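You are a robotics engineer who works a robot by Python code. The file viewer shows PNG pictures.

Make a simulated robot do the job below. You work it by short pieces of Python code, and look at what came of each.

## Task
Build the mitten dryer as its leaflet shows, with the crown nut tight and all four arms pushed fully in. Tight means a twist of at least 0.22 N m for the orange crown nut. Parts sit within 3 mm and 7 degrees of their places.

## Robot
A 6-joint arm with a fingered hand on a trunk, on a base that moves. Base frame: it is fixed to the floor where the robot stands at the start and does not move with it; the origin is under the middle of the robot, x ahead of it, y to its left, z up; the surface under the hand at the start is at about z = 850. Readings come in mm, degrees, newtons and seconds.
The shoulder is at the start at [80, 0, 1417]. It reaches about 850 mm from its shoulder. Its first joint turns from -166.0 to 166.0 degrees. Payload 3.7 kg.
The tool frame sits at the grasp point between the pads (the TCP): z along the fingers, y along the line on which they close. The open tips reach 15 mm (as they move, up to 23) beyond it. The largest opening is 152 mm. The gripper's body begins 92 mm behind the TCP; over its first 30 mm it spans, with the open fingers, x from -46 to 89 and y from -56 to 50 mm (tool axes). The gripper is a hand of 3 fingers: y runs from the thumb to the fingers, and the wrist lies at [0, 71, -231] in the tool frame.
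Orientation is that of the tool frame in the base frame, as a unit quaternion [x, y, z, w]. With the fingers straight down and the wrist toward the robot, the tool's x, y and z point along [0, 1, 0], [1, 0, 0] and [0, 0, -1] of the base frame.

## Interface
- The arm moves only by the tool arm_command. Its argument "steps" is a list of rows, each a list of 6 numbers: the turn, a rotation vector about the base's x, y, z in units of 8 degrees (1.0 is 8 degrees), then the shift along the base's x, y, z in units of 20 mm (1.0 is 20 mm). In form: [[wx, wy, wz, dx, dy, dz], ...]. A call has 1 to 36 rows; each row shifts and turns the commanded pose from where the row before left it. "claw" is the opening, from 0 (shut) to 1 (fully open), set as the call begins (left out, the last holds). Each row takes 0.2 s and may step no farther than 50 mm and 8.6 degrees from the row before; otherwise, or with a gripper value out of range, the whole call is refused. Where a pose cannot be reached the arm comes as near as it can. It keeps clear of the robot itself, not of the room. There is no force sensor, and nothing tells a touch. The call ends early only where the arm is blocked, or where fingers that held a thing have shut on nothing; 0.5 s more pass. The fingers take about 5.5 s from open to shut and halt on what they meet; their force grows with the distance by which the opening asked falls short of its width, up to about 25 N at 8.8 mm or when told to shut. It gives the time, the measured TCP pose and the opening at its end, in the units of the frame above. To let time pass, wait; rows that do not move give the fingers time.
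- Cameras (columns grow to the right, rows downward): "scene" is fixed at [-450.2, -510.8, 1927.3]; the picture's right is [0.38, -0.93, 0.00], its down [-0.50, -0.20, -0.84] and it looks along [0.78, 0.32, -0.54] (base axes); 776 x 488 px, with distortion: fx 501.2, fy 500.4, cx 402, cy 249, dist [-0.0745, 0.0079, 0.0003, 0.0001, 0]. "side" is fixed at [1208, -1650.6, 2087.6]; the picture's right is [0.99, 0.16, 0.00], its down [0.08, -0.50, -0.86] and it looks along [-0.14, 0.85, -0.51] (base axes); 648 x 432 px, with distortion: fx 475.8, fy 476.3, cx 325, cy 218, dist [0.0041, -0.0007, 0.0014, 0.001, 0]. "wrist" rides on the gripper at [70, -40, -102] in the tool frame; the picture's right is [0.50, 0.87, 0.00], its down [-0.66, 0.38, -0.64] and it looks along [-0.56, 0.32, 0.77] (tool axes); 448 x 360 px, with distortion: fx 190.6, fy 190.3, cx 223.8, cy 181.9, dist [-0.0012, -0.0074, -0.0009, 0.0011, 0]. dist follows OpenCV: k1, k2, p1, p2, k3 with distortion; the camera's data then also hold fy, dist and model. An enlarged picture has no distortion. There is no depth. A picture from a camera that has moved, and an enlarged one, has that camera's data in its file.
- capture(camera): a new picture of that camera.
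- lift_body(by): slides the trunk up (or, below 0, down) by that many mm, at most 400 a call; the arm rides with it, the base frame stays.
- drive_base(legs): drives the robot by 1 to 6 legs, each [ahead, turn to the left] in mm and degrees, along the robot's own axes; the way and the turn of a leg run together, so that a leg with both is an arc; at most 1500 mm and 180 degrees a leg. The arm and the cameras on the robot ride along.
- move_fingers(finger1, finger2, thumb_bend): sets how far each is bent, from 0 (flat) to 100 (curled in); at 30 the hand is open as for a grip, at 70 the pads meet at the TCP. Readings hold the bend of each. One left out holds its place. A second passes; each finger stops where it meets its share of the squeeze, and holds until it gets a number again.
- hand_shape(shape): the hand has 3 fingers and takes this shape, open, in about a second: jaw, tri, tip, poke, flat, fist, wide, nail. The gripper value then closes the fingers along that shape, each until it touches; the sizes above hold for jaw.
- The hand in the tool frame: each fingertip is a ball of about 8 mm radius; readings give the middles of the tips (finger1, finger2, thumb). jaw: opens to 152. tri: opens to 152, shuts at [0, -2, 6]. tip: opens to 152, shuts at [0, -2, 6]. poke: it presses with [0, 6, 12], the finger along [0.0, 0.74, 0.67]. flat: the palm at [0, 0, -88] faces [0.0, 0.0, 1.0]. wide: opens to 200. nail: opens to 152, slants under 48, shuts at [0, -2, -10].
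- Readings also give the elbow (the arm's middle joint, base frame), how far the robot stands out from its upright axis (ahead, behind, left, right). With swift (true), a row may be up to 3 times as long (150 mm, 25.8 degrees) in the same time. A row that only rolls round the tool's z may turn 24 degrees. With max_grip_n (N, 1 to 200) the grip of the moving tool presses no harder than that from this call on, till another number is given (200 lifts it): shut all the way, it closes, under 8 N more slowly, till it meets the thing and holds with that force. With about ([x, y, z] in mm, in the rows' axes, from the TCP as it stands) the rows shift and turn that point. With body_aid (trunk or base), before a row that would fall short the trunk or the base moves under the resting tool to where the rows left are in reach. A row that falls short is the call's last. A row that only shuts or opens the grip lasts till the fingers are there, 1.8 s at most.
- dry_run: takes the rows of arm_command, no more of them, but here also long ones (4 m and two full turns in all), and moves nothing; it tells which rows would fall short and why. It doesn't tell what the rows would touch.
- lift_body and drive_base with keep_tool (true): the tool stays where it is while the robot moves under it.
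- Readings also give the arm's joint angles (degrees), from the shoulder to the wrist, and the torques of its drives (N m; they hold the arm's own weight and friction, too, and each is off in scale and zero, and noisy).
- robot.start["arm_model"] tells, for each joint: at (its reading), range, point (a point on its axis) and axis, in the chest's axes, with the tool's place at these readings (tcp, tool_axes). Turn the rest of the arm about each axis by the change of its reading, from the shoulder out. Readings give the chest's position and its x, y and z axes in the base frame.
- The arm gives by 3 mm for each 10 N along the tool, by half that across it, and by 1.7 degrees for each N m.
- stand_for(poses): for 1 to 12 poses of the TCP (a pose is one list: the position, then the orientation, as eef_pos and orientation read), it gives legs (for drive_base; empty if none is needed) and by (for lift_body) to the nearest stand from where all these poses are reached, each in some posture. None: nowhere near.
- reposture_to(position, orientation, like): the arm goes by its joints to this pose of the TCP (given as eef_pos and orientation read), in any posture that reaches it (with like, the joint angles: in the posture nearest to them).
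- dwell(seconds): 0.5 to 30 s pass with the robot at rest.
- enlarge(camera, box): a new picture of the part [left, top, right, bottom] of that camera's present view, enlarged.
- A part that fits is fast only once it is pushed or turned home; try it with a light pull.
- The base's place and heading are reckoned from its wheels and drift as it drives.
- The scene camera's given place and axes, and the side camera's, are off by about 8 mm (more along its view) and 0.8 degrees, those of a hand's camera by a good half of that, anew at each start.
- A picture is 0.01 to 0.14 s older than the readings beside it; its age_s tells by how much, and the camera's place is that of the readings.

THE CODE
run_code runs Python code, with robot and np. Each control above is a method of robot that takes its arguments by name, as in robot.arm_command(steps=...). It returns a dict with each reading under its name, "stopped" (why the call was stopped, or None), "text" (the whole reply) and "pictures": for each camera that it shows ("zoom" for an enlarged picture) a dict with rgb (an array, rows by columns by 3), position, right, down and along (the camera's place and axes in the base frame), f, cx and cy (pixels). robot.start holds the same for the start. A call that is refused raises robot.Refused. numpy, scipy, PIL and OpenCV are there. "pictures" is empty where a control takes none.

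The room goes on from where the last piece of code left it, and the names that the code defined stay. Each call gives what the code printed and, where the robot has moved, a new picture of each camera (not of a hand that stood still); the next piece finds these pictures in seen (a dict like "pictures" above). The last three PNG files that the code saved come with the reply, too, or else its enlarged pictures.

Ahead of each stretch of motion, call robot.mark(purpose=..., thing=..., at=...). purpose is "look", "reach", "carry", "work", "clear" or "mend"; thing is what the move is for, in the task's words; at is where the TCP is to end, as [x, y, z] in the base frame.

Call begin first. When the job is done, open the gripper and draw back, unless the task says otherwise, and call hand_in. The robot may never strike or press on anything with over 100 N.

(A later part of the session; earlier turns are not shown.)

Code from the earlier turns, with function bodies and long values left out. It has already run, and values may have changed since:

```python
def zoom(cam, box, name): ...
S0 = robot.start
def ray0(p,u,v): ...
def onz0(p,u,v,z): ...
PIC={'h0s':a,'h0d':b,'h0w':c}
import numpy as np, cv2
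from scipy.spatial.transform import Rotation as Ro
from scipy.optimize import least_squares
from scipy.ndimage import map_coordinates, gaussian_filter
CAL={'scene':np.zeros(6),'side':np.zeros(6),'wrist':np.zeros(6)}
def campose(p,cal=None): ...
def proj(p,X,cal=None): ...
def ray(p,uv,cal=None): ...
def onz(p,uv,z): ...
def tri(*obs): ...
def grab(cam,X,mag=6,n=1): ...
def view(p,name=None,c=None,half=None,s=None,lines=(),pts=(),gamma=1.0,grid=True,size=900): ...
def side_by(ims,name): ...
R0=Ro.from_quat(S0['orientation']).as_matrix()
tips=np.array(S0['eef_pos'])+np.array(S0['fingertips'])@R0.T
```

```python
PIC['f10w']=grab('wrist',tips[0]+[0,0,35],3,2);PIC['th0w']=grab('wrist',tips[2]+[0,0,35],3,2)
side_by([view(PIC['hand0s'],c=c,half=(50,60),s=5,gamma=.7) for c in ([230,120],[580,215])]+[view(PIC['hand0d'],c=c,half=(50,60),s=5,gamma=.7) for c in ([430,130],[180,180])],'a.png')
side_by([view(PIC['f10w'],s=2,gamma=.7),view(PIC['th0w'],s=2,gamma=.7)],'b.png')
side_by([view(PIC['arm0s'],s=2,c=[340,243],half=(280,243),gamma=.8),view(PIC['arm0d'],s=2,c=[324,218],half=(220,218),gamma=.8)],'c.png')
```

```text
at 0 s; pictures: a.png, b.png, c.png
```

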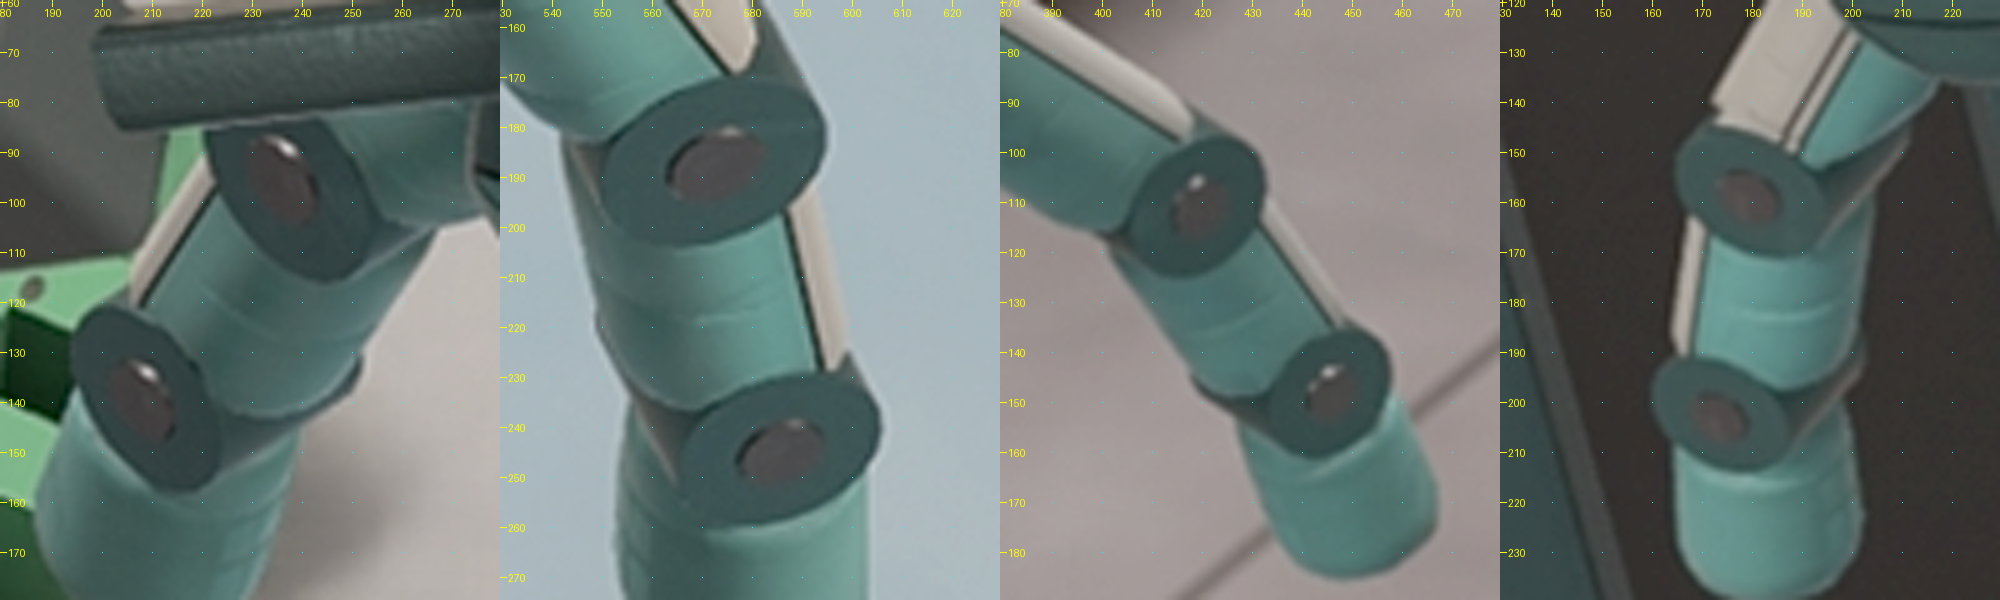

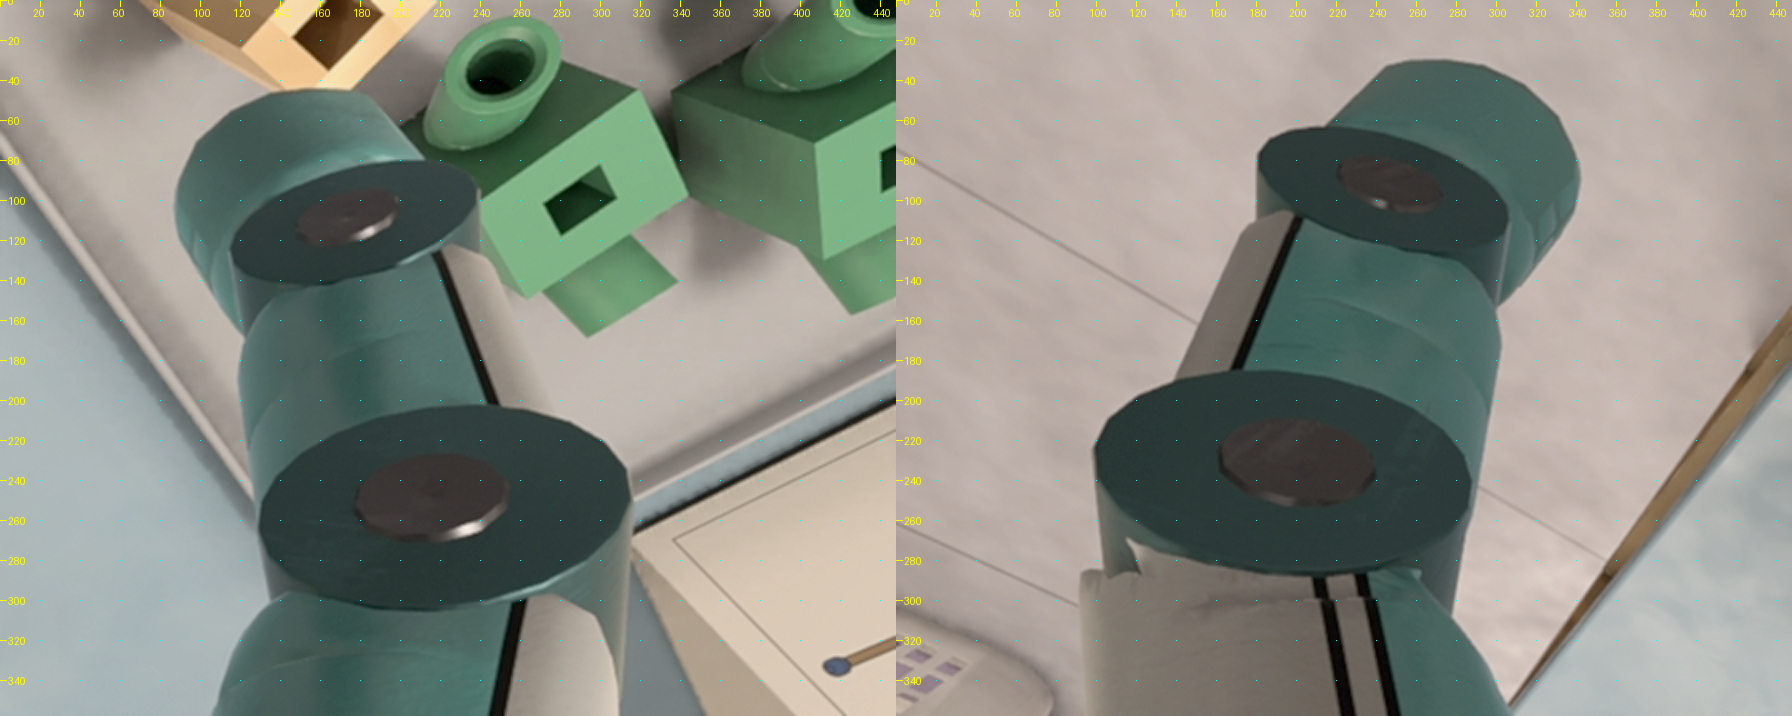

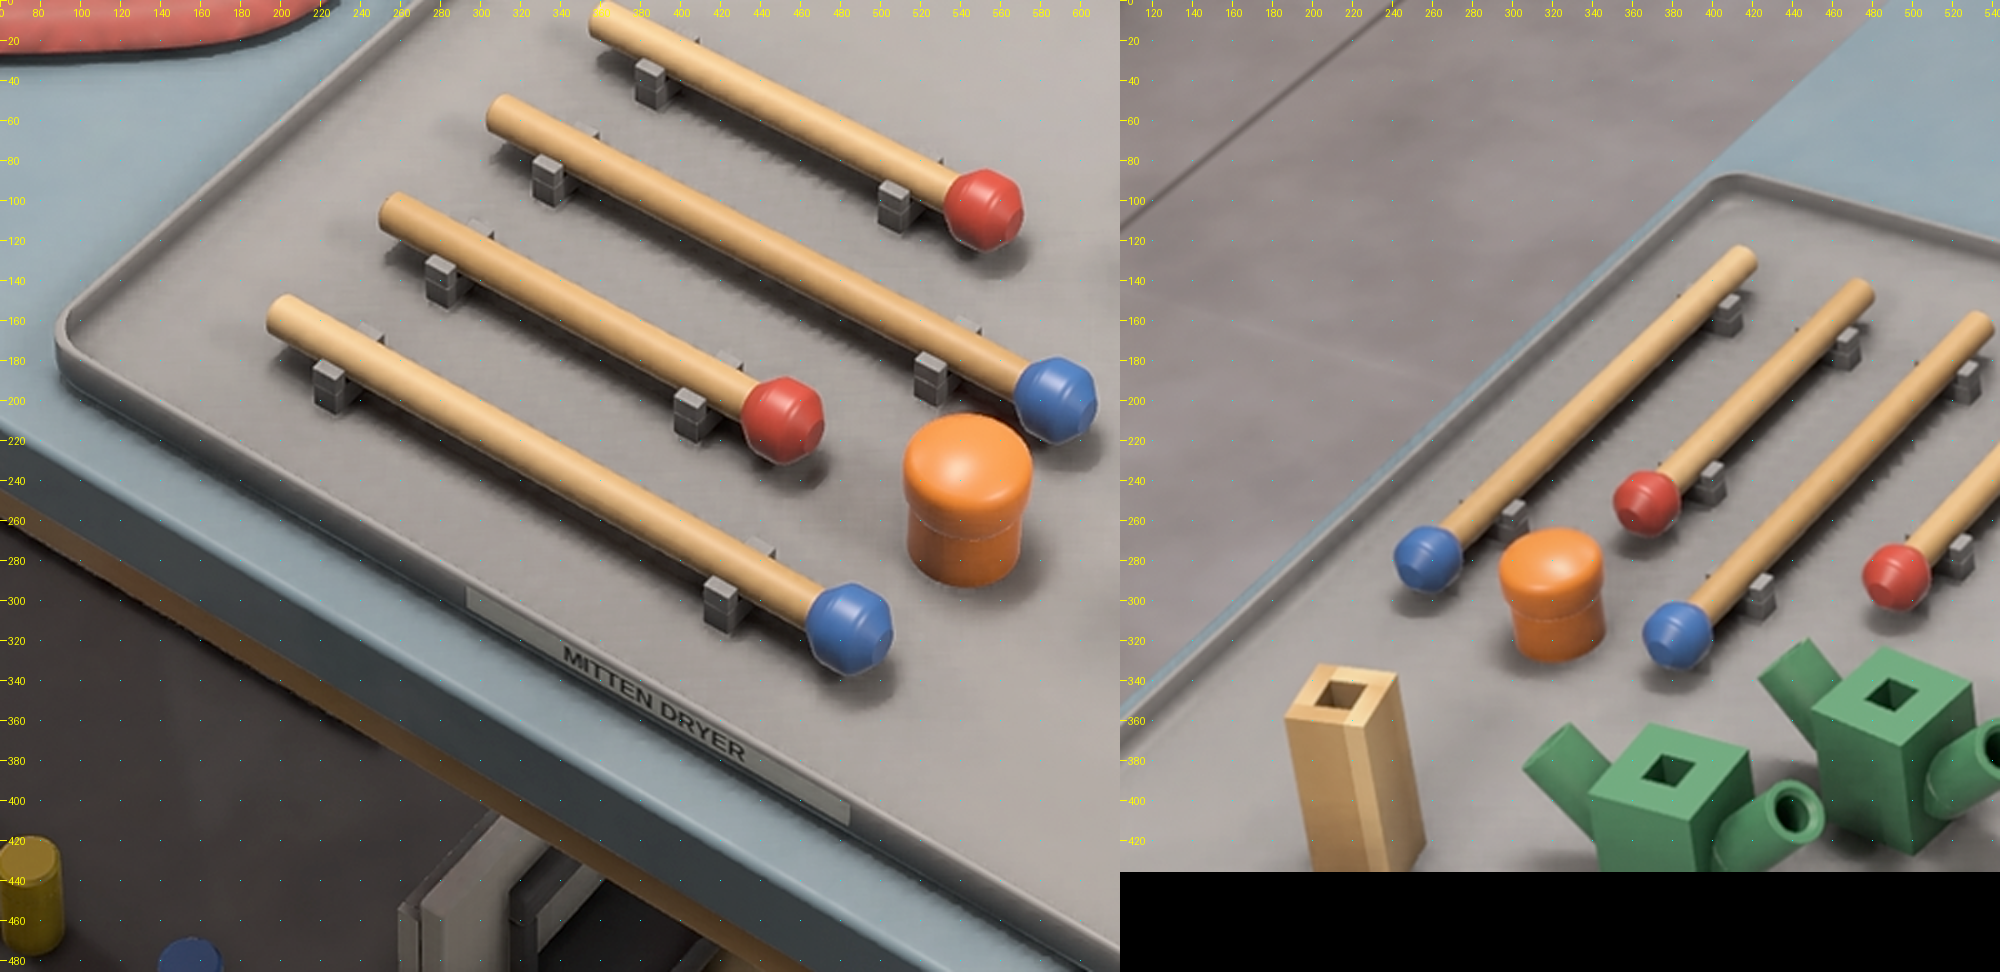

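```python
lib2=r'''
def D(xy,org,s,xo=0,yo=0): return np.array([org[0]+(xy[0]-xo+0.5)/s-0.5, org[1]+(xy[1]-yo+0.5)/s-0.5])
def Rz(a): a=np.radians(a); return np.array([[np.cos(a),-np.sin(a),0],[np.sin(a),np.cos(a),0],[0,0,1]])
def RV(v): return Ro.from_rotvec(np.radians(v)).as_matrix()
def solve(P,free,obs,priors=(),loss='soft_l1',verbose=True):
    sizes=[np.size(P[k]) for k in free]; x0=np.concatenate([np.atleast_1d(P[k]).astype(float) for k in free])
    def un(x):
        Q=dict(P);i=0
        for k,n in zip(free,sizes): Q[k]=x[i:i+n] if np.ndim(P[k]) else x[i]; i+=n
        return Q
    def res(x):
        Q=un(x);r=[]
        for o in obs:
            p=PIC[o[0]]; e=projQ(p,o[1](Q),Q)-o[2]
            if len(o)>4: e=(e*o[4]).sum(-1)
            r.append(np.ravel(e/o[3]))
        for f in priors: r.append(np.atleast_1d(f(Q)))
        return np.concatenate(r)
    s=least_squares(res,x0,loss=loss,f_scale=1.5,x_scale='jac')
    Q=un(s.x); C=np.linalg.pinv(s.jac.T@s.jac); sd=un(np.sqrt(np.diag(C)))
    if verbose:
        print('rms',np.sqrt(np.mean(s.fun**2)).round(2),'n',len(s.fun))
        for k in free: print(' ',k,np.round(Q[k],2),'+-',np.round(sd[k],2))
    return Q
def projQ(p,X,Q):
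    k=p.get('pose')
    if p['cam']=='wrist' and k is not None and ('e_'+k) in Q:   # error of the pose reading
        e=Q['e_'+k]; t=POSE[k][0]; X=(np.asarray(X)-t-e[:3])@RV(e[3:])+t
    return proj(p,X,Q)
def tool(Q,k,X):
    t,R=POSE[k]; e=Q.get('e_'+k,np.zeros(6)); return t+e[:3]+np.asarray(X)@(RV(e[3:])@R).T
def worst(P,obs,n=6):
    L=[]
    for i,o in enumerate(obs):
        e=projQ(PIC[o[0]],o[1](P),P)-o[2]
        if len(o)>4: e=(e*o[4]).sum(-1)
        L.append((float(np.sqrt(np.mean(e**2))/np.mean(o[3])),i,o[0],np.round(np.ravel(e)[:4],1)))
    for l in sorted(L,key=lambda l:-l[0])[:n]: print(l)
'''
open('lib2.py','w').write(lib2); exec(lib2)
POSE={'0':(np.array(S0['eef_pos']),R0)}
pw=S0['pictures']['wrist']; Rw=np.stack([pw['right'],pw['down'],pw['along']],1)
print(S0['orientation'], R0.T@(pw['position']-POSE['0'][0]), (R0.T@Rw).round(4).tolist())
P=dict(scene=np.zeros(6),side=np.zeros(6),wrist=np.zeros(6),zt=852.,
 hA=np.array([565,-325,5.]),hB=np.array([600,-270,-5.]),sp=np.array([490,-358,15.]),po=np.array([510,-680,0.]),
 hw=17.,hh=45.,hi=6.3,sw=13.,sh=70.,si=6.3,mr=42.,mz=40.,pw=6.,pz1=1045.,pz0=890.,pz2=1060.,
 pinD=np.array([84,10,-12.]),pinM=np.array([75,11,-40.]),
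 b1=np.array([420,-250,870.]),r1=np.array([460,-200,870.]),b2=np.array([500,-250,870.]),r2=np.array([540,-200,870.]))
def boxpt(o,w,h,sx,sy):
    return lambda Q: np.array([Q[o][0],Q[o][1],Q['zt']+(Q[h] if h else 0)])+Rz(Q[o][2])@np.array([sx*Q[w],sy*Q[w],0])
def postpt(z,sx,sy): return lambda Q: np.array([Q['po'][0],Q['po'][1],Q[z]])+Rz(Q['po'][2])@np.array([sx*Q['pw'],sy*Q['pw'],0])
def pin(k,n,a,sg): return lambda Q: tool(Q,k,Rz(a)@(Q[n]*[1,sg,1]))
OBS=[]
def add(pic,org,s,xo,L,sig=0.5):
    for f,xy in L: OBS.append((pic,f,D(xy,org,s,xo),sig))
T=lambda o,a,b: boxpt(o,'sw' if o=='sp' else 'hw','sh' if o=='sp' else 'hh',a,b)
B=lambda o,a,b: boxpt(o,'sw' if o=='sp' else 'hw',None,a,b)
Hh=lambda o,a,b: boxpt(o,'si' if o=='sp' else 'hi','sh' if o=='sp' else 'hh',a,b)
M=lambda o,a: boxpt(o,'mr','mz',a,0)
add('hub0s',(320,20),4,0,[(T('hB',1,1),(308,90)),(T('hB',1,-1),(539,221)),(T('hB',-1,-1),(372,366)),(T('hB',-1,1),(141,232)),(B('hB',-1,-1),(344,632)),(Hh('hB',1,1),(328,179)),(Hh('hB',1,-1),(408,224)),(Hh('hB',-1,-1),(352,273)),(Hh('hB',-1,1),(272,227)),(M('hB',-1),(129,427))])
add('hub0s',(375,145),4,720,[(T('hA',-1,1),(887,158)),(T('hA',1,1),(985,23)),(B('hA',-1,-1),(1124,546)),(Hh('hA',1,1),(1061,76)),(Hh('hA',-1,1),(1018,136)),(M('hA',-1),(919,371)),
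 (T('sp',1,1),(884,475)),(T('sp',1,-1),(1106,539)),(T('sp',-1,-1),(1046,700)),(T('sp',-1,1),(822,633)),(Hh('sp',1,1),(927,533)),(Hh('sp',1,-1),(1032,566)),(Hh('sp',-1,-1),(1004,639)),(Hh('sp',-1,1),(897,607)),(B('sp',-1,1),(776,1052)),(B('sp',-1,-1),(992,1121)),(B('sp',1,-1),(1052,970))])
add('hub0d',(185,170),4,0,[(T('sp',-1,1),(96,97)),(T('sp',1,1),(254,116)),(T('sp',1,-1),(188,224)),(T('sp',-1,-1),(28,204)),(Hh('sp',-1,1),(122,131)),(Hh('sp',1,1),(194,140)),(Hh('sp',1,-1),(163,189)),(Hh('sp',-1,-1),(88,180)),(B('sp',-1,-1),(92,547)),(B('sp',1,-1),(247,567)),(B('sp',1,1),(312,457)),
 (T('hA',-1,1),(759,214)),(T('hA',1,1),(957,268)),(T('hA',1,-1),(836,411)),(T('hA',-1,-1),(635,355)),(Hh('hA',-1,1),(784,278)),(Hh('hA',1,1),(851,297)),(Hh('hA',1,-1),(811,344)),(Hh('hA',-1,-1),(743,324)),(B('hA',-1,-1),(670,579)),(B('hA',1,-1),(868,633)),(M('hA',1),(1051,393)),(M('hA',-1),(551,260)),
 (T('hB',-1,1),(1225,61)),(T('hB',1,1),(1403,134)),(T('hB',1,-1),(1262,262)),(T('hB',-1,-1),(1082,187)),(Hh('hB',-1,1),(1238,125)),(Hh('hB',1,1),(1297,150)),(Hh('hB',1,-1),(1250,192)),(Hh('hB',-1,-1),(1190,167)),(B('hB',1,-1),(1287,482)),(M('hB',1),(1467,268)),(M('hB',-1),(1026,85))])
add('hub0w',(0,0),2,0,[(T('sp',-1,1),(315,330)),(T('sp',1,1),(397,411)),(T('sp',-1,-1),(196,460)),(Hh('sp',-1,1),(304,387)),(Hh('sp',1,1),(343,424)),(Hh('sp',1,-1),(286,483)),(Hh('sp',-1,-1),(248,448)),(B('sp',-1,1),(157,283)),(B('sp',-1,-1),(68,390)),
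 (T('hA',-1,1),(604,502)),(T('hA',1,1),(654,609)),(T('hA',1,-1),(489,715)),(Hh('hA',-1,1),(564,578)),(Hh('hA',1,1),(582,613)),(Hh('hA',1,-1),(524,651)),(Hh('hA',-1,-1),(506,618)),(M('hA',-1),(464,472)),
 (T('hB',-1,-1),(784,556)),(T('hB',1,-1),(793,675)),(Hh('hB',-1,-1),(850,564)),(Hh('hB',1,-1),(852,607)),(B('hB',-1,-1),(637,502))],0.7)
add('post0s',(188,0),2,0,[(postpt('pz1',-1,1),(488,100)),(postpt('pz1',-1,-1),(537,117)),(postpt('pz1',1,-1),(546,87)),(postpt('pz1',1,1),(496,70)),(postpt('pz2',0,0),(533,45)),(postpt('pz0',-1,1),(353,510)),(postpt('pz0',-1,-1),(399,524))],0.7)
add('post0d',(154,0),2,800,[(postpt('pz1',-1,-1),(1084,200)),(postpt('pz1',1,-1),(1118,208)),(postpt('pz1',1,1),(1141,181)),(postpt('pz2',0,0),(1102,145)),(postpt('pz0',-1,-1),(1174,566)),(postpt('pz0',1,-1),(1207,574)),(postpt('pz0',1,1),(1229,545))],0.7)
add('post0w',(0,0),2,0,[(postpt('pz0',-1,1),(478,305)),(postpt('pz0',-1,-1),(457,320)),(postpt('pz0',1,1),(502,317))],1.0)
add('hand0s',(180,60),5,0,[(pin('0','pinD',30,-1),(143,402)),(pin('0','pinM',30,-1),(282,178))],0.7)
add('hand0s',(530,155),5,500,[(pin('0','pinD',150,1),(782,453)),(pin('0','pinM',150,1),(717,164))],0.7)
add('hand0d',(380,70),5,1000,[(pin('0','pinD',30,1),(1330,396)),(pin('0','pinM',30,1),(1198,207))],0.7)
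add('hand0d',(130,120),5,1500,[(pin('0','pinD',270,-1),(1719,416)),(pin('0','pinM',270,-1),(1750,196))],0.7)
add('f10w',(0,0),2,0,[(pin('0','pinD',30,-1),(347,215)),(pin('0','pinM',30,-1),(432,494))],1.5)
add('th0w',(0,0),2,896,[(pin('0','pinD',270,1),(1390,181)),(pin('0','pinM',270,1),(1297,458))],1.5)
G=lambda k:(lambda Q:Q[k])
add('arm0s',(60,0),2,0,[(G('b1'),(850,629)),(G('r1'),(783,420)),(G('b2'),(1056,401)),(G('r2'),(984,210))],0.7)
add('arm0d',(104,0),2,1120,[(G('b1'),(1428,559)),(G('r1'),(1646,503)),(G('b2'),(1677,635)),(G('r2'),(1896,577))],0.7)
PRI=[lambda Q:Q['scene']/[6,6,12,.6,.6,.6],lambda Q:Q['side']/[6,6,12,.6,.6,.6],lambda Q:Q['wrist']/[3,3,6,.35,.35,.35]]
P=solve(P,list(P),OBS,PRI); worst(P,OBS)
for c in CAL: CAL[c]=P[c]
```

```text
[0.707, 0.707, -0.001, 0.0] [  68.65  -39.75 -103.64] [[0.4997, -0.6629, -0.5575], [0.8662, 0.3826, 0.3214], [0.0003, -0.6435, 0.7655]]
rms 1.7 n 258
  scene [  8.68   1.82 -16.89   0.35  -0.03  -0.16] +- [2.57 3.24 6.31 0.07 0.1  0.07]
  side [ 1.73  6.17  4.46  0.06  0.04 -0.08] +- [4.34 3.87 9.22 0.09 0.11 0.07]
  wrist [ 2.24  1.06 -2.95 -0.57  0.16 -0.54] +- [0.26 2.35 2.64 0.09 0.09 0.08]
  zt 852.19 +- 4.46
  hA [ 597.58 -355.1   -11.28] +- [1.38 0.78 0.18]
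  hB [ 654.95 -308.88  -20.58] +- [1.72 1.05 0.19]
  sp [ 496.79 -364.19   -0.73] +- [0.81 0.68 0.23]
  po [ 538.81 -697.45   -7.58] +- [1.03 1.43 0.94]
  hw 17.94 +- 0.12
  hh 45.75 +- 0.32
  hi 6.11 +- 0.07
  sw 13.02 +- 0.09
  sh 69.81 +- 0.47
  si 6.16 +- 0.07
  mr 44.83 +- 0.31
  mz 42.62 +- 0.34
  pw 5.98 +- 0.1
  pz1 1055.27 +- 3.69
  pz0 898.27 +- 4.18
  pz2 1072.92 +- 3.67
  pinD [ 81.48   8.32 -14.62] +- [0.8  0.89 3.85]
  pinM [ 70.26   8.3  -47.46] +- [0.86 1.23 3.81]
  b1 [ 463.22 -230.47  866.21] +- [0.85 1.51 4.5 ]
  r1 [ 525.1  -189.4   866.33] +- [1.17 1.75 4.51]
  b2 [ 559.98 -255.09  866.09] +- [1.29 1.37 4.48]
  r2 [ 622.07 -214.06  866.26] +- [1.65 1.62 4.5 ]
(18.060724204570782, 11, 'hub0s', array([  7.6, -10.2]))
(3.20762767746927, 26, 'hub0s', array([-0.2, -2.3]))
(1.6283143549970192, 89, 'post0s', array([-0.2,  1.6]))
(1.5439416352679414, 110, 'th0w', array([2.9, 1.5]))
(1.4649735091294405, 77, 'hub0w', array([-0.1,  1.4]))
(0.9410649189243829, 12, 'hub0s', array([-0.7, -0.1]))
at 0 s; pictures: none, as the robot has not moved
```

```python
OBS=[o for i,o in enumerate(OBS) if i not in (11,26)]
PRI+= [lambda Q:(Q['hw']-18)/.05,lambda Q:(Q['sw']-13)/.05,lambda Q:(Q['sh']-70)/.2,lambda Q:(Q['zt']-853)/2]
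P=solve(P,list(P),OBS,PRI)
for c in CAL: CAL[c]=P[c]
def zb(cam,box):
    q=dict(robot.enlarge(camera=cam,box=box)['pictures']['zoom']); q['cam']=cam; return q
PIC['alls']=zb('scene',[0,0,776,488]);PIC['alld']=zb('side',[0,180,380,432]);PIC['based']=zb('side',[20,260,200,400])
view(PIC['alls'],'a.png',s=2);view(PIC['alld'],'b.png',s=2,gamma=.7);view(PIC['based'],'c.png',gamma=.6)
```

```text
rms 0.52 n 258
  scene [  8.28   0.25 -19.19   0.33  -0.04  -0.16] +- [2.16 2.26 2.99 0.07 0.1  0.07]
  side [ 2.36  5.49  1.74  0.06  0.05 -0.07] +- [3.55 3.24 4.03 0.09 0.11 0.07]
  wrist [ 2.28  1.54 -3.77 -0.57  0.14 -0.54] +- [0.25 1.16 1.43 0.09 0.09 0.08]
  zt 852.58 +- 1.77
  hA [ 597.91 -354.98  -11.37] +- [0.63 0.51 0.18]
  hB [ 655.31 -308.65  -20.58] +- [0.77 0.63 0.19]
  sp [ 496.96 -364.03   -0.65] +- [0.43 0.39 0.23]
  po [ 539.02 -697.85   -7.54] +- [0.7  0.66 0.94]
  hw 17.99 +- 0.04
  hh 45.81 +- 0.18
  hi 6.13 +- 0.06
  sw 13.02 +- 0.04
  sh 69.9 +- 0.17
  si 6.17 +- 0.06
  mr 44.92 +- 0.2
  mz 42.65 +- 0.23
  pw 5.99 +- 0.09
  pz1 1056.02 +- 1.81
  pz0 898.78 +- 1.8
  pz2 1073.7 +- 1.86
  pinD [ 81.66   8.28 -15.32] +- [0.64 0.9  2.03]
  pinM [ 70.47   8.16 -48.14] +- [0.75 1.24 2.12]
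  b1 [ 463.33 -230.07  866.57] +- [0.63 0.71 1.87]
  r1 [ 525.3  -188.94  866.68] +- [0.73 0.82 1.88]
  b2 [ 560.22 -254.74  866.44] +- [0.73 0.73 1.85]
  r2 [ 622.4  -213.65  866.6 ] +- [0.85 0.84 1.86]
a.png origin 0 0 scale 2
b.png origin 0 0 scale 2
c.png origin 0 0 scale 1
at 0 s; pictures: a.png, b.png, c.png
```

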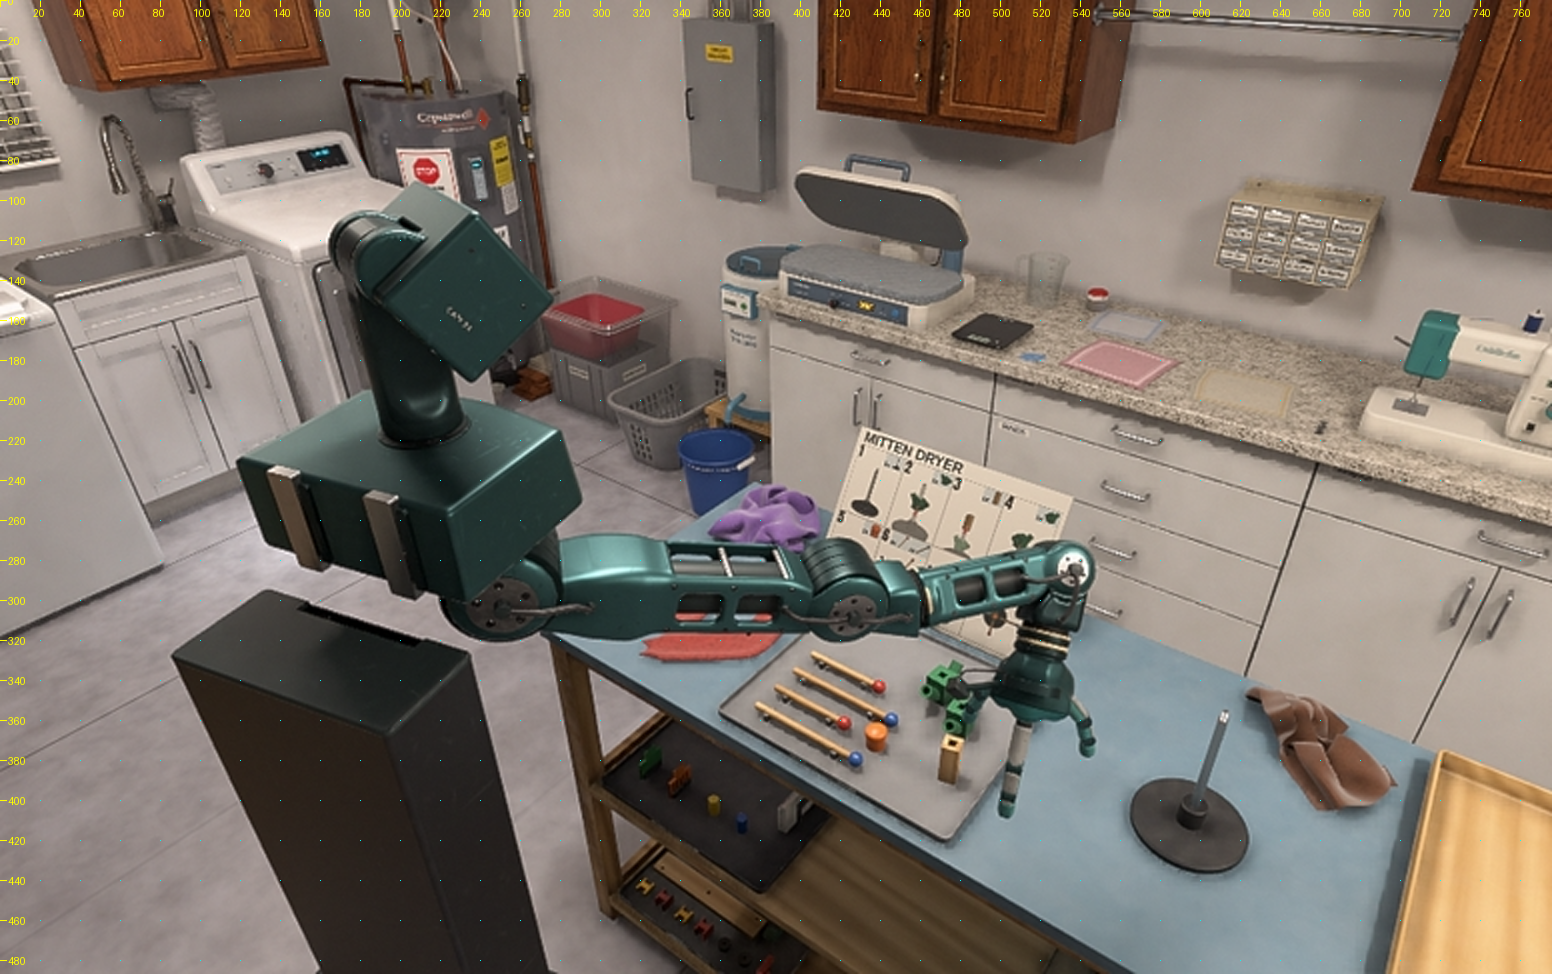

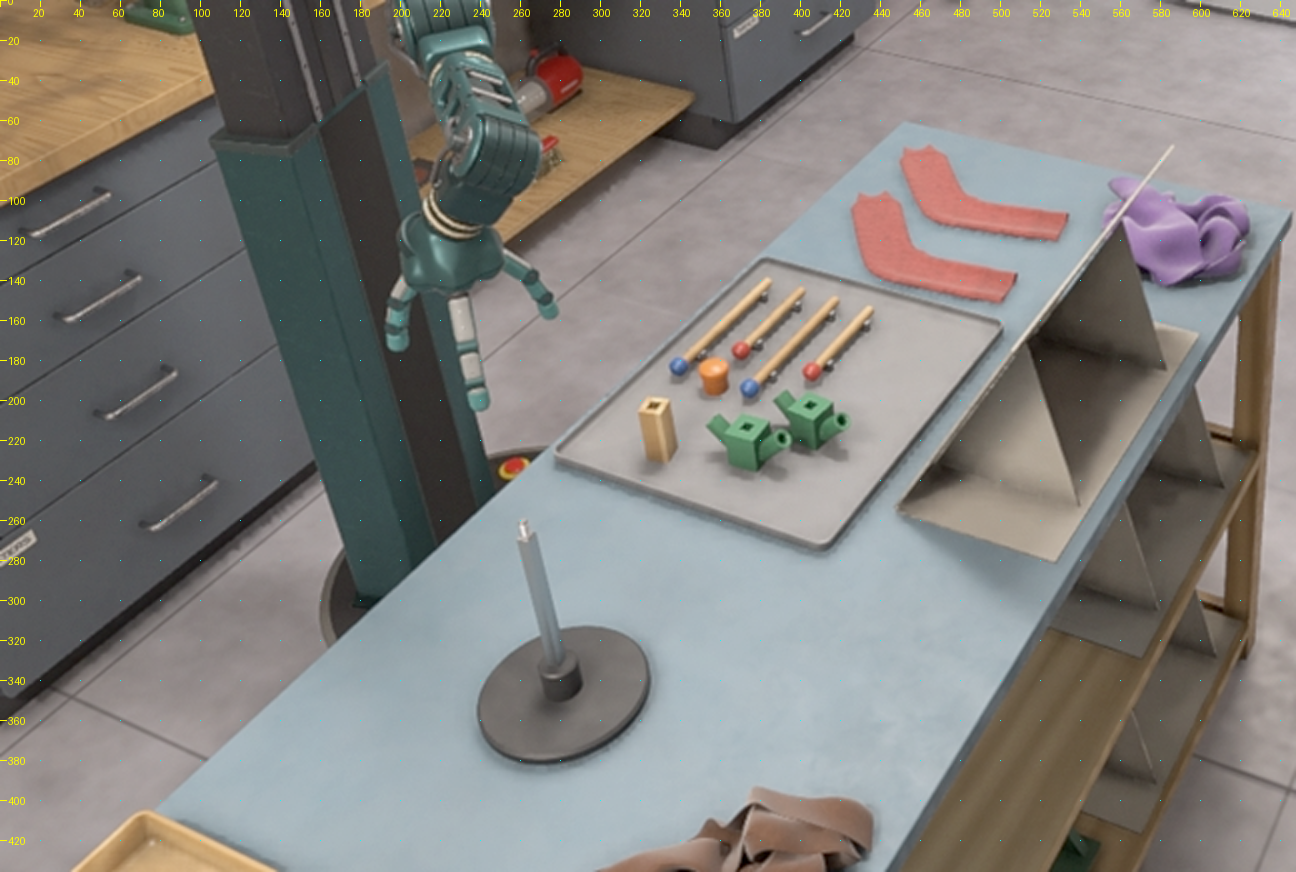

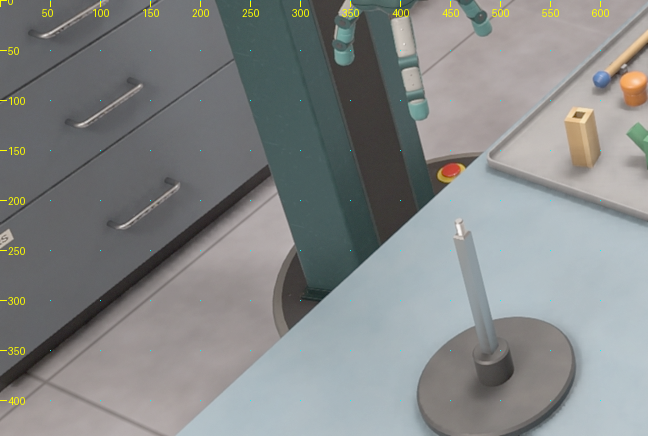

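```python
ps,pd=PIC['alls'],PIC['alld']
for xy in [(541,634),(800,780),(1130,968)]: print('edge s',onz(ps,D(xy,(0,0),2),850))
for xy in [(905,122),(550,452),(165,802),(1291,212),(895,868)]: print('edge d',onz(pd,D(xy,(0,0),2),850))
print('leaflet TL',tri((ps,D((862,426),(0,0),2)),(pd,D((1173,146),(0,0),2))),'TR',tri((ps,D((1074,497),(0,0),2)),(pd,D((1018,345),(0,0),2))),onz(pd,D((898,512),(0,0),2),850))
for xy in [(2,722),(310,476)]: print('bench foot',onz(pd,D(xy,(0,0),2),0))
print('tray',[onz(pd,D(xy,(0,0),2),858) for xy in [(555,452),(765,258),(1002,322),(822,545)]])
print('wood tray',onz(ps,D((1440,752),(0,0),2),880),onz(pd,D((148,812),(0,0),2),880))
print('rag',[onz(ps,D(xy,(0,0),2),855) for xy in [(1248,695),(1322,808),(1395,785)]])
# rods
ends={}
for k,a,b in [('b1',(277,310),(1745,257)),('r1',(389,207),(1862,290)),('b2',(497,110),(1982,323))]:
    X,e=tri((PIC['arm0s'],D(a,(60,0),2)),(PIC['arm0d'],D(b,(104,0),2,1120))); ends[k]=X; d=X-P[k]; print(k,X,e,np.linalg.norm(d),np.degrees(np.arctan2(d[1],d[0])))
X=onz(PIC['arm0s'],D((599,16),(60,0),2),866.6);ends['r2']=X;print(X)
print('nut',tri((PIC['arm0s'],D((968,455),(60,0),2)),(PIC['arm0d'],D((1551,560),(104,0),2,1120))))
lib3=r'''
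AM=robot.start['arm_model']; Q0=np.array(AM['at']); JP=np.array(AM['point']); JA=np.array(AM['axis']); JR=np.array(AM['range']); IDX=[0,1,3,4,5,6]
JA[IDX]/=np.linalg.norm(JA[IDX],axis=1)[:,None]
def rod(a,t):
    t=np.radians(t);K=np.array([[0,-a[2],a[1]],[a[2],0,-a[0]],[-a[1],a[0],0]]);return np.eye(3)+np.sin(t)*K+(1-np.cos(t))*K@K
RT0=np.array(AM['tool_axes']).T; PT0=np.array(AM['tcp']); WT=RT0.T@(JP[5]-PT0)
def fk(q):
    R=np.eye(3);t=np.zeros(3);pts={};axs={}
    for i in IDX:
        pts[i]=R@JP[i]+t;axs[i]=R@JA[i]
        Ri=rod(JA[i],q[i]-Q0[i]); t=t+R@(JP[i]-Ri@JP[i]); R=R@Ri
    return R@PT0+t,R@RT0,pts,axs
_u=JP[3]-JP[1];_f=JP[5]-JP[3];L1=np.linalg.norm(_u);L2=np.linalg.norm(_f)
AZ0=np.degrees(np.arctan2(_u[1],_u[0]));E1=np.degrees(np.arcsin(_u[2]/L1));E2=np.degrees(np.arcsin(_f[2]/L2))
wrap=lambda a:(a+180)%360-180
def sang(a,b,n):
    a=a-n*(a@n);b=b-n*(b@n);return np.degrees(np.arctan2(np.cross(a,b)@n,a@b))
def ik(p,R,st):
    # st = chest x,y,z,heading ; gives list of (margin,q,elbow)
    C=Rz(st[3]);p=C.T@(np.asarray(p)-st[:3]);R=C.T@R
    w=p+R@WT-JP[1];d=np.linalg.norm(w)
    if d>L1+L2-0.5 or d<abs(L1-L2)+1: return []
    az=np.degrees(np.arctan2(w[1],w[0]));el=np.degrees(np.arcsin(w[2]/d))
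    a1=np.degrees(np.arccos((L1*L1+d*d-L2*L2)/(2*L1*d)));a2=np.degrees(np.arccos((L2*L2+d*d-L1*L1)/(2*L2*d)))
    e1,e2=el-a1,el+a2
    q=Q0.copy();q[0]=wrap(Q0[0]-(az-AZ0));q[1]=Q0[1]+e1-E1;q[3]=Q0[3]+(e2-e1)-(E2-E1)
    R3=rod(JA[0],q[0]-Q0[0])@rod(JA[1],q[1]-Q0[1])@rod(JA[3],q[3]-Q0[3])
    W=R3.T@R@RT0.T; a7=W@JA[6]; b=np.degrees(np.arccos(np.clip(a7@JA[4],-1,1)));out=[]
    elb=st[:3]+C@(JP[1]+L1*np.array([np.cos(np.radians(e1))*np.cos(np.radians(az)),np.cos(np.radians(e1))*np.sin(np.radians(az)),np.sin(np.radians(e1))]))
    for s in (-1,1):
        q=q.copy();q[5]=s*b;R6=rod(JA[5],q[5]-Q0[5]);d5=sang(R6@JA[6],a7,JA[4]);q[4]=wrap(Q0[4]+d5)
        R7=(rod(JA[4],d5)@R6).T@W;q[6]=wrap(Q0[6]+sang(JA[5],R7@JA[5],JA[6]))
        m=min(min(q[i]-JR[i,0],JR[i,1]-q[i]) for i in IDX);out.append((m,q,elb))
    return out
RD=np.array([[0,1,0],[1,0,0],[0,0,-1.]])
def Rdown(yaw): return Rz(yaw)@RD   # yaw: heading of the tool's y
'''
open('lib3.py','w').write(lib3);exec(lib3)
print(L1,L2,E1,E2,WT); print(ik(S0['eef_pos'],R0,np.array([0,0,1417,0.])))
```

```text
edge s [541.05 391.33 850.  ]
edge s [ 410.96 -160.98  850.  ]
edge s [ 294.64 -644.02  850.  ]
edge d [563.8  407.32 850.  ]
edge d [ 368.58 -378.18  850.  ]
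edge d [ 241.09 -862.66  850.  ]
edge d [1159.12  252.26  850.  ]
edge d [ 893.84 -821.58  850.  ]
leaflet TL (array([1025.59,  -34.58, 1114.37]), [1.73, 1.73]) TR (array([ 925.3 , -440.97, 1116.  ]), [3.02, 3.02]) [ 780.61 -407.26  850.  ]
bench foot [-774.93 -227.67    0.  ]
bench foot [-623.62  365.47    0.  ]
tray [array([ 379.55, -385.54,  858.  ]), array([481.84,  15.66, 858.  ]), array([820.45, -69.81, 858.  ]), array([ 718.48, -475.32,  858.  ])]
wood tray [  796.7  -1033.53   880.  ] [ 256.87 -893.22  880.  ]
rag [array([ 847.26, -773.47,  855.  ]), array([ 642.39, -872.75,  855.  ]), array([ 728.76, -974.4 ,  855.  ])]
b1 [510.3  -45.93 867.35] [0.23, 0.23] 190.04113800418045 75.68837982073461
r1 [558.86 -58.38 867.32] [0.35, 0.35] 134.80627505157597 75.5827671949544
b2 [607.57 -70.84 867.1 ] [0.04, 0.04] 189.8986431138661 75.56033535210037
[656.64 -82.88 866.6 ]
nut (array([ 515.05, -244.3 ,  884.61]), [0.5, 0.5])
343.1095889071012 263.98337068838254 -15.432072017144542 -5.216238051036653 [  -0.06   70.7  -230.6 ]
[(np.float64(-0.1010595627483184), array([  52.19,   68.61,    0.  ,   23.68,  -34.22, -115.1 ,  -60.67]), array([ 282.68, -260.98, 1325.3 ])), (np.float64(-60.10105956274832), array([ 52.19,  68.61,   0.  ,  23.68, 145.78, 115.1 , 119.33]), array([ 282.68, -260.98, 1325.3 ]))]
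at 0 s; pictures: none, as the robot has not moved
```

```python
lib4=r'''
def unit(v): v=np.asarray(v,float); return v/np.linalg.norm(v)
def perp(a):
    a=unit(a);u=unit(np.cross(a,[0,0,1.]) if abs(a[2])<.95 else np.cross(a,[0,1.,0]));return u,np.cross(a,u)
def circ(c,a,r,t0=0,t1=360,n=37):
    u,v=perp(a);t=np.radians(np.linspace(t0,t1,n))[:,None];return np.asarray(c)+r*(np.cos(t)*u+np.sin(t)*v)
def seg(a,b,t0=0.,t1=1.,n=12): t=np.linspace(t0,t1,n)[:,None];return np.asarray(a)*(1-t)+np.asarray(b)*t
def sil(pic,Q,a,b,r,side,t0=0.,t1=1.,n=12):
    o,_=campose(PIC[pic],Q);ax=unit(np.asarray(b)-a);w=o-a;w=w-ax*(w@ax);d=np.linalg.norm(w);w=w/d;s=np.cross(ax,w)*side
    return seg(a,b,t0,t1,n)+r*(w*r/d+s*np.sqrt(1-(r/d)**2))
def edges(P,items,rng=3.,sig=.5,thr=2.0):
    out=[]
    for pic,fn in items:
        p=PIC[pic]
        if 'sm' not in p: p['sm']=gaussian_filter(p['rgb'].astype(float),(.6,.6,0))
        uv=projQ(p,fn(P),P);t=np.gradient(uv,axis=0);t/=np.linalg.norm(t,axis=1)[:,None]+1e-9;n=np.stack([-t[:,1],t[:,0]],1)
        s=np.arange(-rng-.5,rng+.51,.125);H,W=p['rgb'].shape[:2];pr=0
        for k in (-1.5,-.75,0,.75,1.5):
            q=uv[:,None]+s[None,:,None]*n[:,None]+k*t[:,None]
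            pr=pr+np.stack([map_coordinates(p['sm'][...,c],[q[...,1],q[...,0]],order=1,mode='nearest') for c in range(3)],-1)/5
        g=np.linalg.norm(pr[:,8:]-pr[:,:-8],axis=-1);g=gaussian_filter(g,(0,3));s2=s[4:-4];j=g.argmax(1)
        ok=(g.max(1)>thr)&(j>0)&(j<len(s2)-1)&(uv[:,0]>3)&(uv[:,0]<W-4)&(uv[:,1]>3)&(uv[:,1]<H-4)
        if ok.sum()<2: continue
        out.append((pic,(lambda Q,fn=fn,ok=ok:fn(Q)[ok]),(uv+s2[j][:,None]*n)[ok],sig*np.sqrt(max(1,ok.sum()/4)),n[ok]))
    return out
def lines_of(P,items,pic): return [projQ(PIC[pic],fn(P),P) for k,fn in items if k==pic]
def pts_of(E,pic): return [x for o in E if o[0]==pic for x in np.atleast_2d(o[2])]
'''
open('lib4.py','w').write(lib4);exec(lib4)
P.update(el=35.,so=10.5,sr=6.3,sd=25.)
def sock(Q,o,s):
    c=M(o,s)(Q);e=np.radians(Q['el']);return c,Rz(Q[o][2])@np.array([s*np.cos(e),0,np.sin(e)])
def s_rim(o,s,r,d=0,t0=0,t1=360):
    def f(Q):
        c,a=sock(Q,o,s);return circ(c-a*(Q[d] if isinstance(d,str) else d),a,Q[r],t0,t1,25)
    return f
def s_sil(pic,o,s,side,L=18):
    def f(Q):
        c,a=sock(Q,o,s);return sil(pic,Q,c-2*a,c-L*a,Q['so'],side)
    return f
IT=[('hub0s',s_rim('hA',-1,'so')),('hub0s',s_rim('hB',-1,'so')),('hub0d',s_rim('hA',1,'so')),('hub0d',s_rim('hB',1,'so')),('hub0w',s_rim('hA',-1,'so'))]
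for pic,o,s in [('hub0d','hA',1),('hub0d','hA',-1),('hub0d','hB',1),('hub0d','hB',-1),('hub0s','hB',1),('hub0s','hB',-1),('hub0w','hA',-1),('hub0w','hB',-1)]:
    for sd in (1,-1): IT.append((pic,s_sil(pic,o,s,sd)))
pe=lambda sx,sy,t0=.05,t1=.95:(lambda Q:seg(postpt('pz0',sx,sy)(Q),postpt('pz1',sx,sy)(Q),t0,t1,30))
IT+=[('ptop0s',pe(-1,1)),('ptop0s',pe(-1,-1)),('ptop0d',pe(-1,-1)),('ptop0d',pe(1,-1)),('ptop0d',pe(1,1)),('post0w',pe(-1,-1,.05,.8)),('post0w',pe(1,1,.05,.8)),('post0w',pe(-1,1,.6,.8))]
for it in range(2):
    E=edges(P,IT,3,.4,1.0);P=solve(P,['el','so','mr','mz','po','pw'],E,verbose=it==1)
IT2=IT+[('hub0s',s_rim('hA',-1,'sr',1.5)),('hub0s',s_rim('hA',-1,'sr','sd')),('hub0w',s_rim('hA',-1,'sr',1.5)),('hub0w',s_rim('hA',-1,'sr','sd'))]
side_by([view(PIC['hub0s'],c=[432,240],half=36,s=9,gamma=.5,lines=lines_of(P,IT2,'hub0s')),view(PIC['hub0w'],c=[228,245],half=40,s=8,gamma=.5,lines=lines_of(P,IT2,'hub0w'))],'a.png')
top=postpt('pz1',0,0)(P)+[0,0,5]
side_by([view(PIC['ptop0s'],c=top,half=36,s=9),view(PIC['ptop0d'],c=top,half=36,s=9)],'b.png')
side_by([view(PIC['hub0s'],c=[195,273],half=55,s=6),view(PIC['hub0d'],c=[326,160],half=45,s=7)],'c.png')
```

```text
rms 0.6 n 504
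  el 43.81 +- 0.29
  so 10.55 +- 0.03
  mr 44.68 +- 0.12
  mz 42.4 +- 0.11
  po [ 538.57 -697.46   -6.6 ] +- [0.09 0.09 0.5 ]
  pw 6.08 +- 0.03
at 0 s; pictures: a.png, b.png, c.png
```

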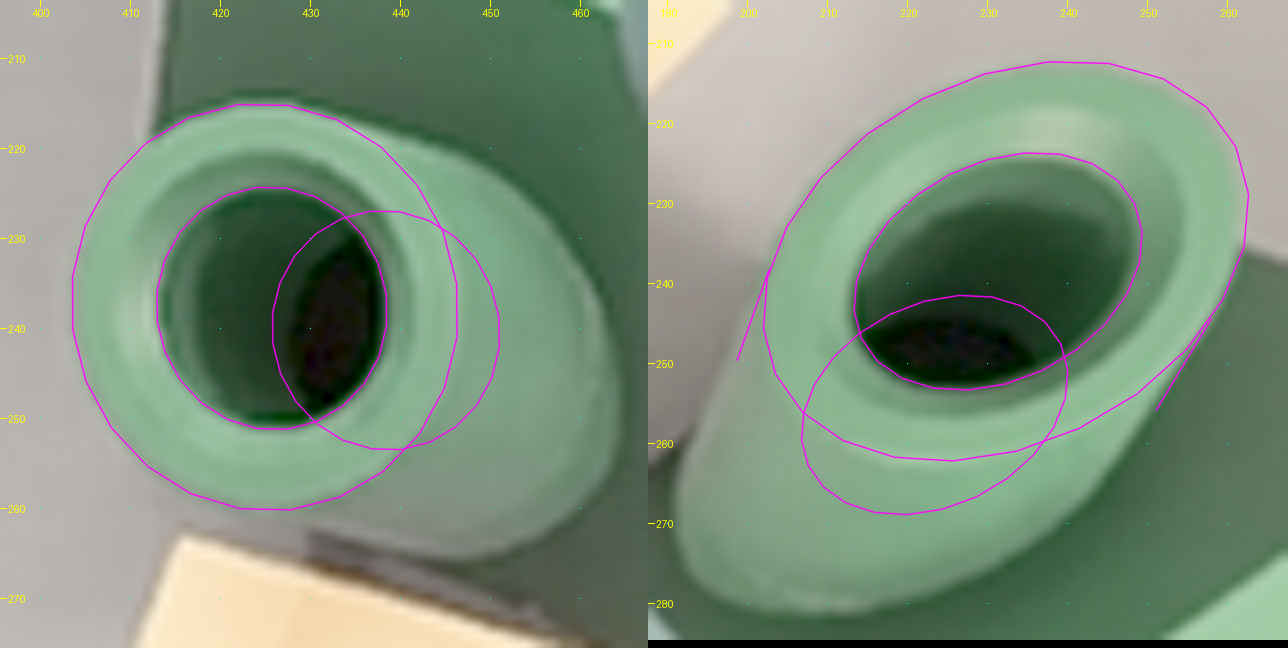

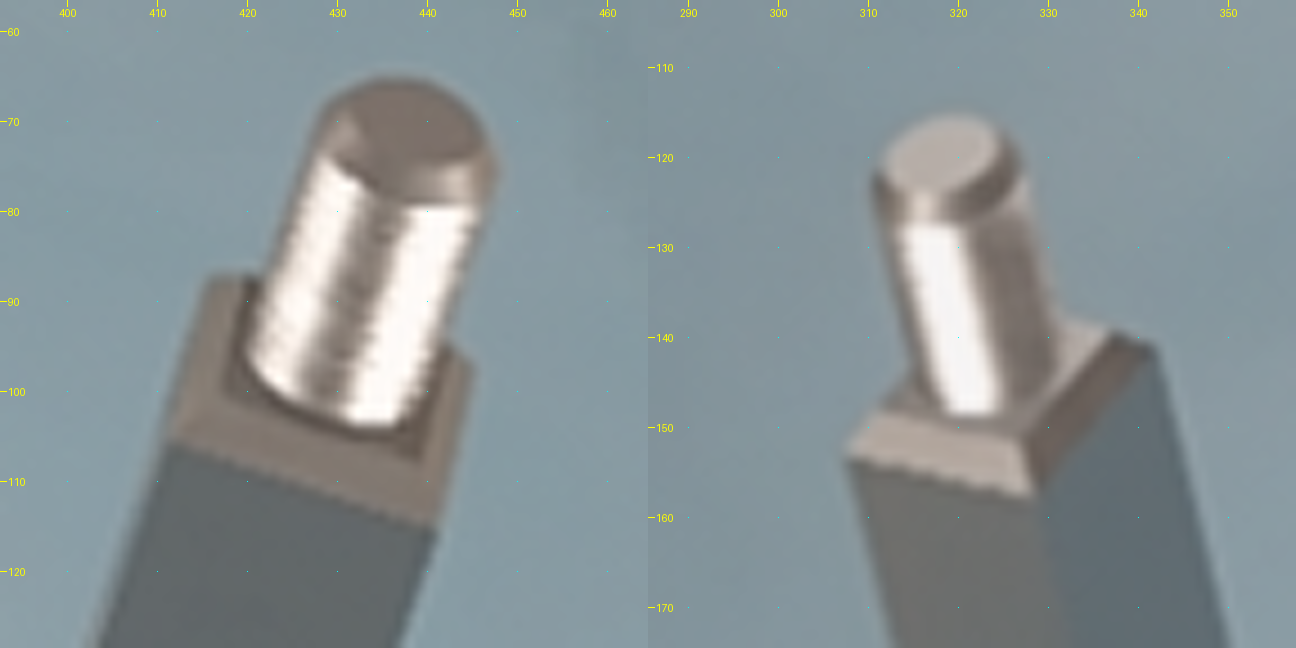

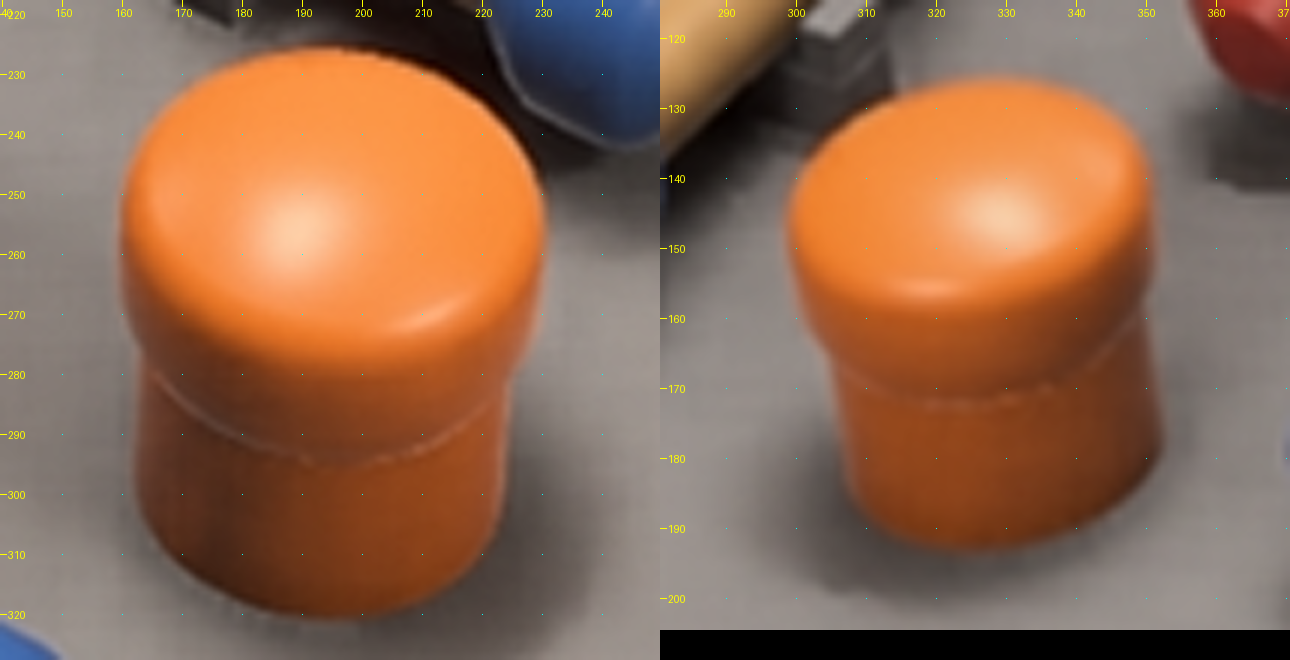

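```python
P['sd']=29.
P.update(nu=np.array([515.,-244.3]),nr=15.,nR=17.,nh1=18.,nh2=28.,nh=33.,rr=6.,dr=75.,dz=858.,cr=16.)
for k in ends: P['e'+k]=ends[k].copy()
ez=np.array([0,0,1.])
nc=lambda Q,h:np.array([*Q['nu'],Q['zt']+h])
IT3=[]
for pic in ('hub0s','hub0d'):
    o=campose(PIC[pic],P)[0]; u,v=perp(ez); w=o-nc(P,0); a0=np.degrees(np.arctan2(w@v,w@u))
    IT3+=[(pic,lambda Q,a0=a0:circ(nc(Q,0),ez,Q['nr'],a0-80,a0+80,20)),(pic,lambda Q,a0=a0:circ(nc(Q,Q['nh1']),ez,Q['nr'],a0-50,a0+50,20))]
    for sd in (1,-1):
        IT3+=[(pic,lambda Q,sd=sd,pic=pic:sil(pic,Q,nc(Q,1),nc(Q,11),Q['nr'],sd)),(pic,lambda Q,a0=a0,sd=sd:circ(nc(Q,Q['nh2']),ez,Q['nR'],a0+sd*85,a0+sd*115,10))]
for pic in ('arm0s','arm0d'):
    for k in ends:
        for sd in (1,-1): IT3.append((pic,lambda Q,k=k,sd=sd,pic=pic:sil(pic,Q,Q[k],Q['e'+k],Q['rr'],sd,.3,.8,20)))
ITs=[i for i in IT if i[0].startswith('hub')]
for pic,o,s in [('hub0d','hA',1),('hub0d','hA',-1),('hub0d','hB',1),('hub0d','hB',-1)]:
    for sd in (1,-1): ITs.append((pic,s_sil(pic,o,s,sd,24)))
for it in range(3):
    E=edges(P,ITs+IT3,2.5,.4,1.5);P=solve(P,['el','so','mr','mz','nu','nr','nR','nh1','nh2','rr'],E,verbose=it==2)
IT2=ITs+IT3+[('hub0s',s_rim('hA',-1,'sr','sd')),('hub0w',s_rim('hA',-1,'sr','sd'))]
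side_by([view(PIC['hub0s'],c=[432,240],half=36,s=9,gamma=.5,lines=lines_of(P,IT2,'hub0s')),view(PIC['hub0w'],c=[228,245],half=40,s=8,gamma=.5,lines=lines_of(P,IT2,'hub0w'))],'a.png')
view(PIC['hub0d'],'b.png',c=[430,225],half=(145,110),s=5,gamma=.7,lines=lines_of(P,IT2,'hub0d'))
```

```text
rms 0.61 n 873
  el 44.7 +- 0.24
  so 10.45 +- 0.02
  mr 44.64 +- 0.11
  mz 42.45 +- 0.11
  nu [ 514.13 -244.34] +- [0.06 0.05]
  nr 14.79 +- 0.05
  nR 16.83 +- 0.09
  nh1 17.77 +- 0.14
  nh2 30.39 +- 0.35
  rr 6.02 +- 0.03
b.png origin 285 115 scale 5
at 0 s; pictures: a.png, b.png
```

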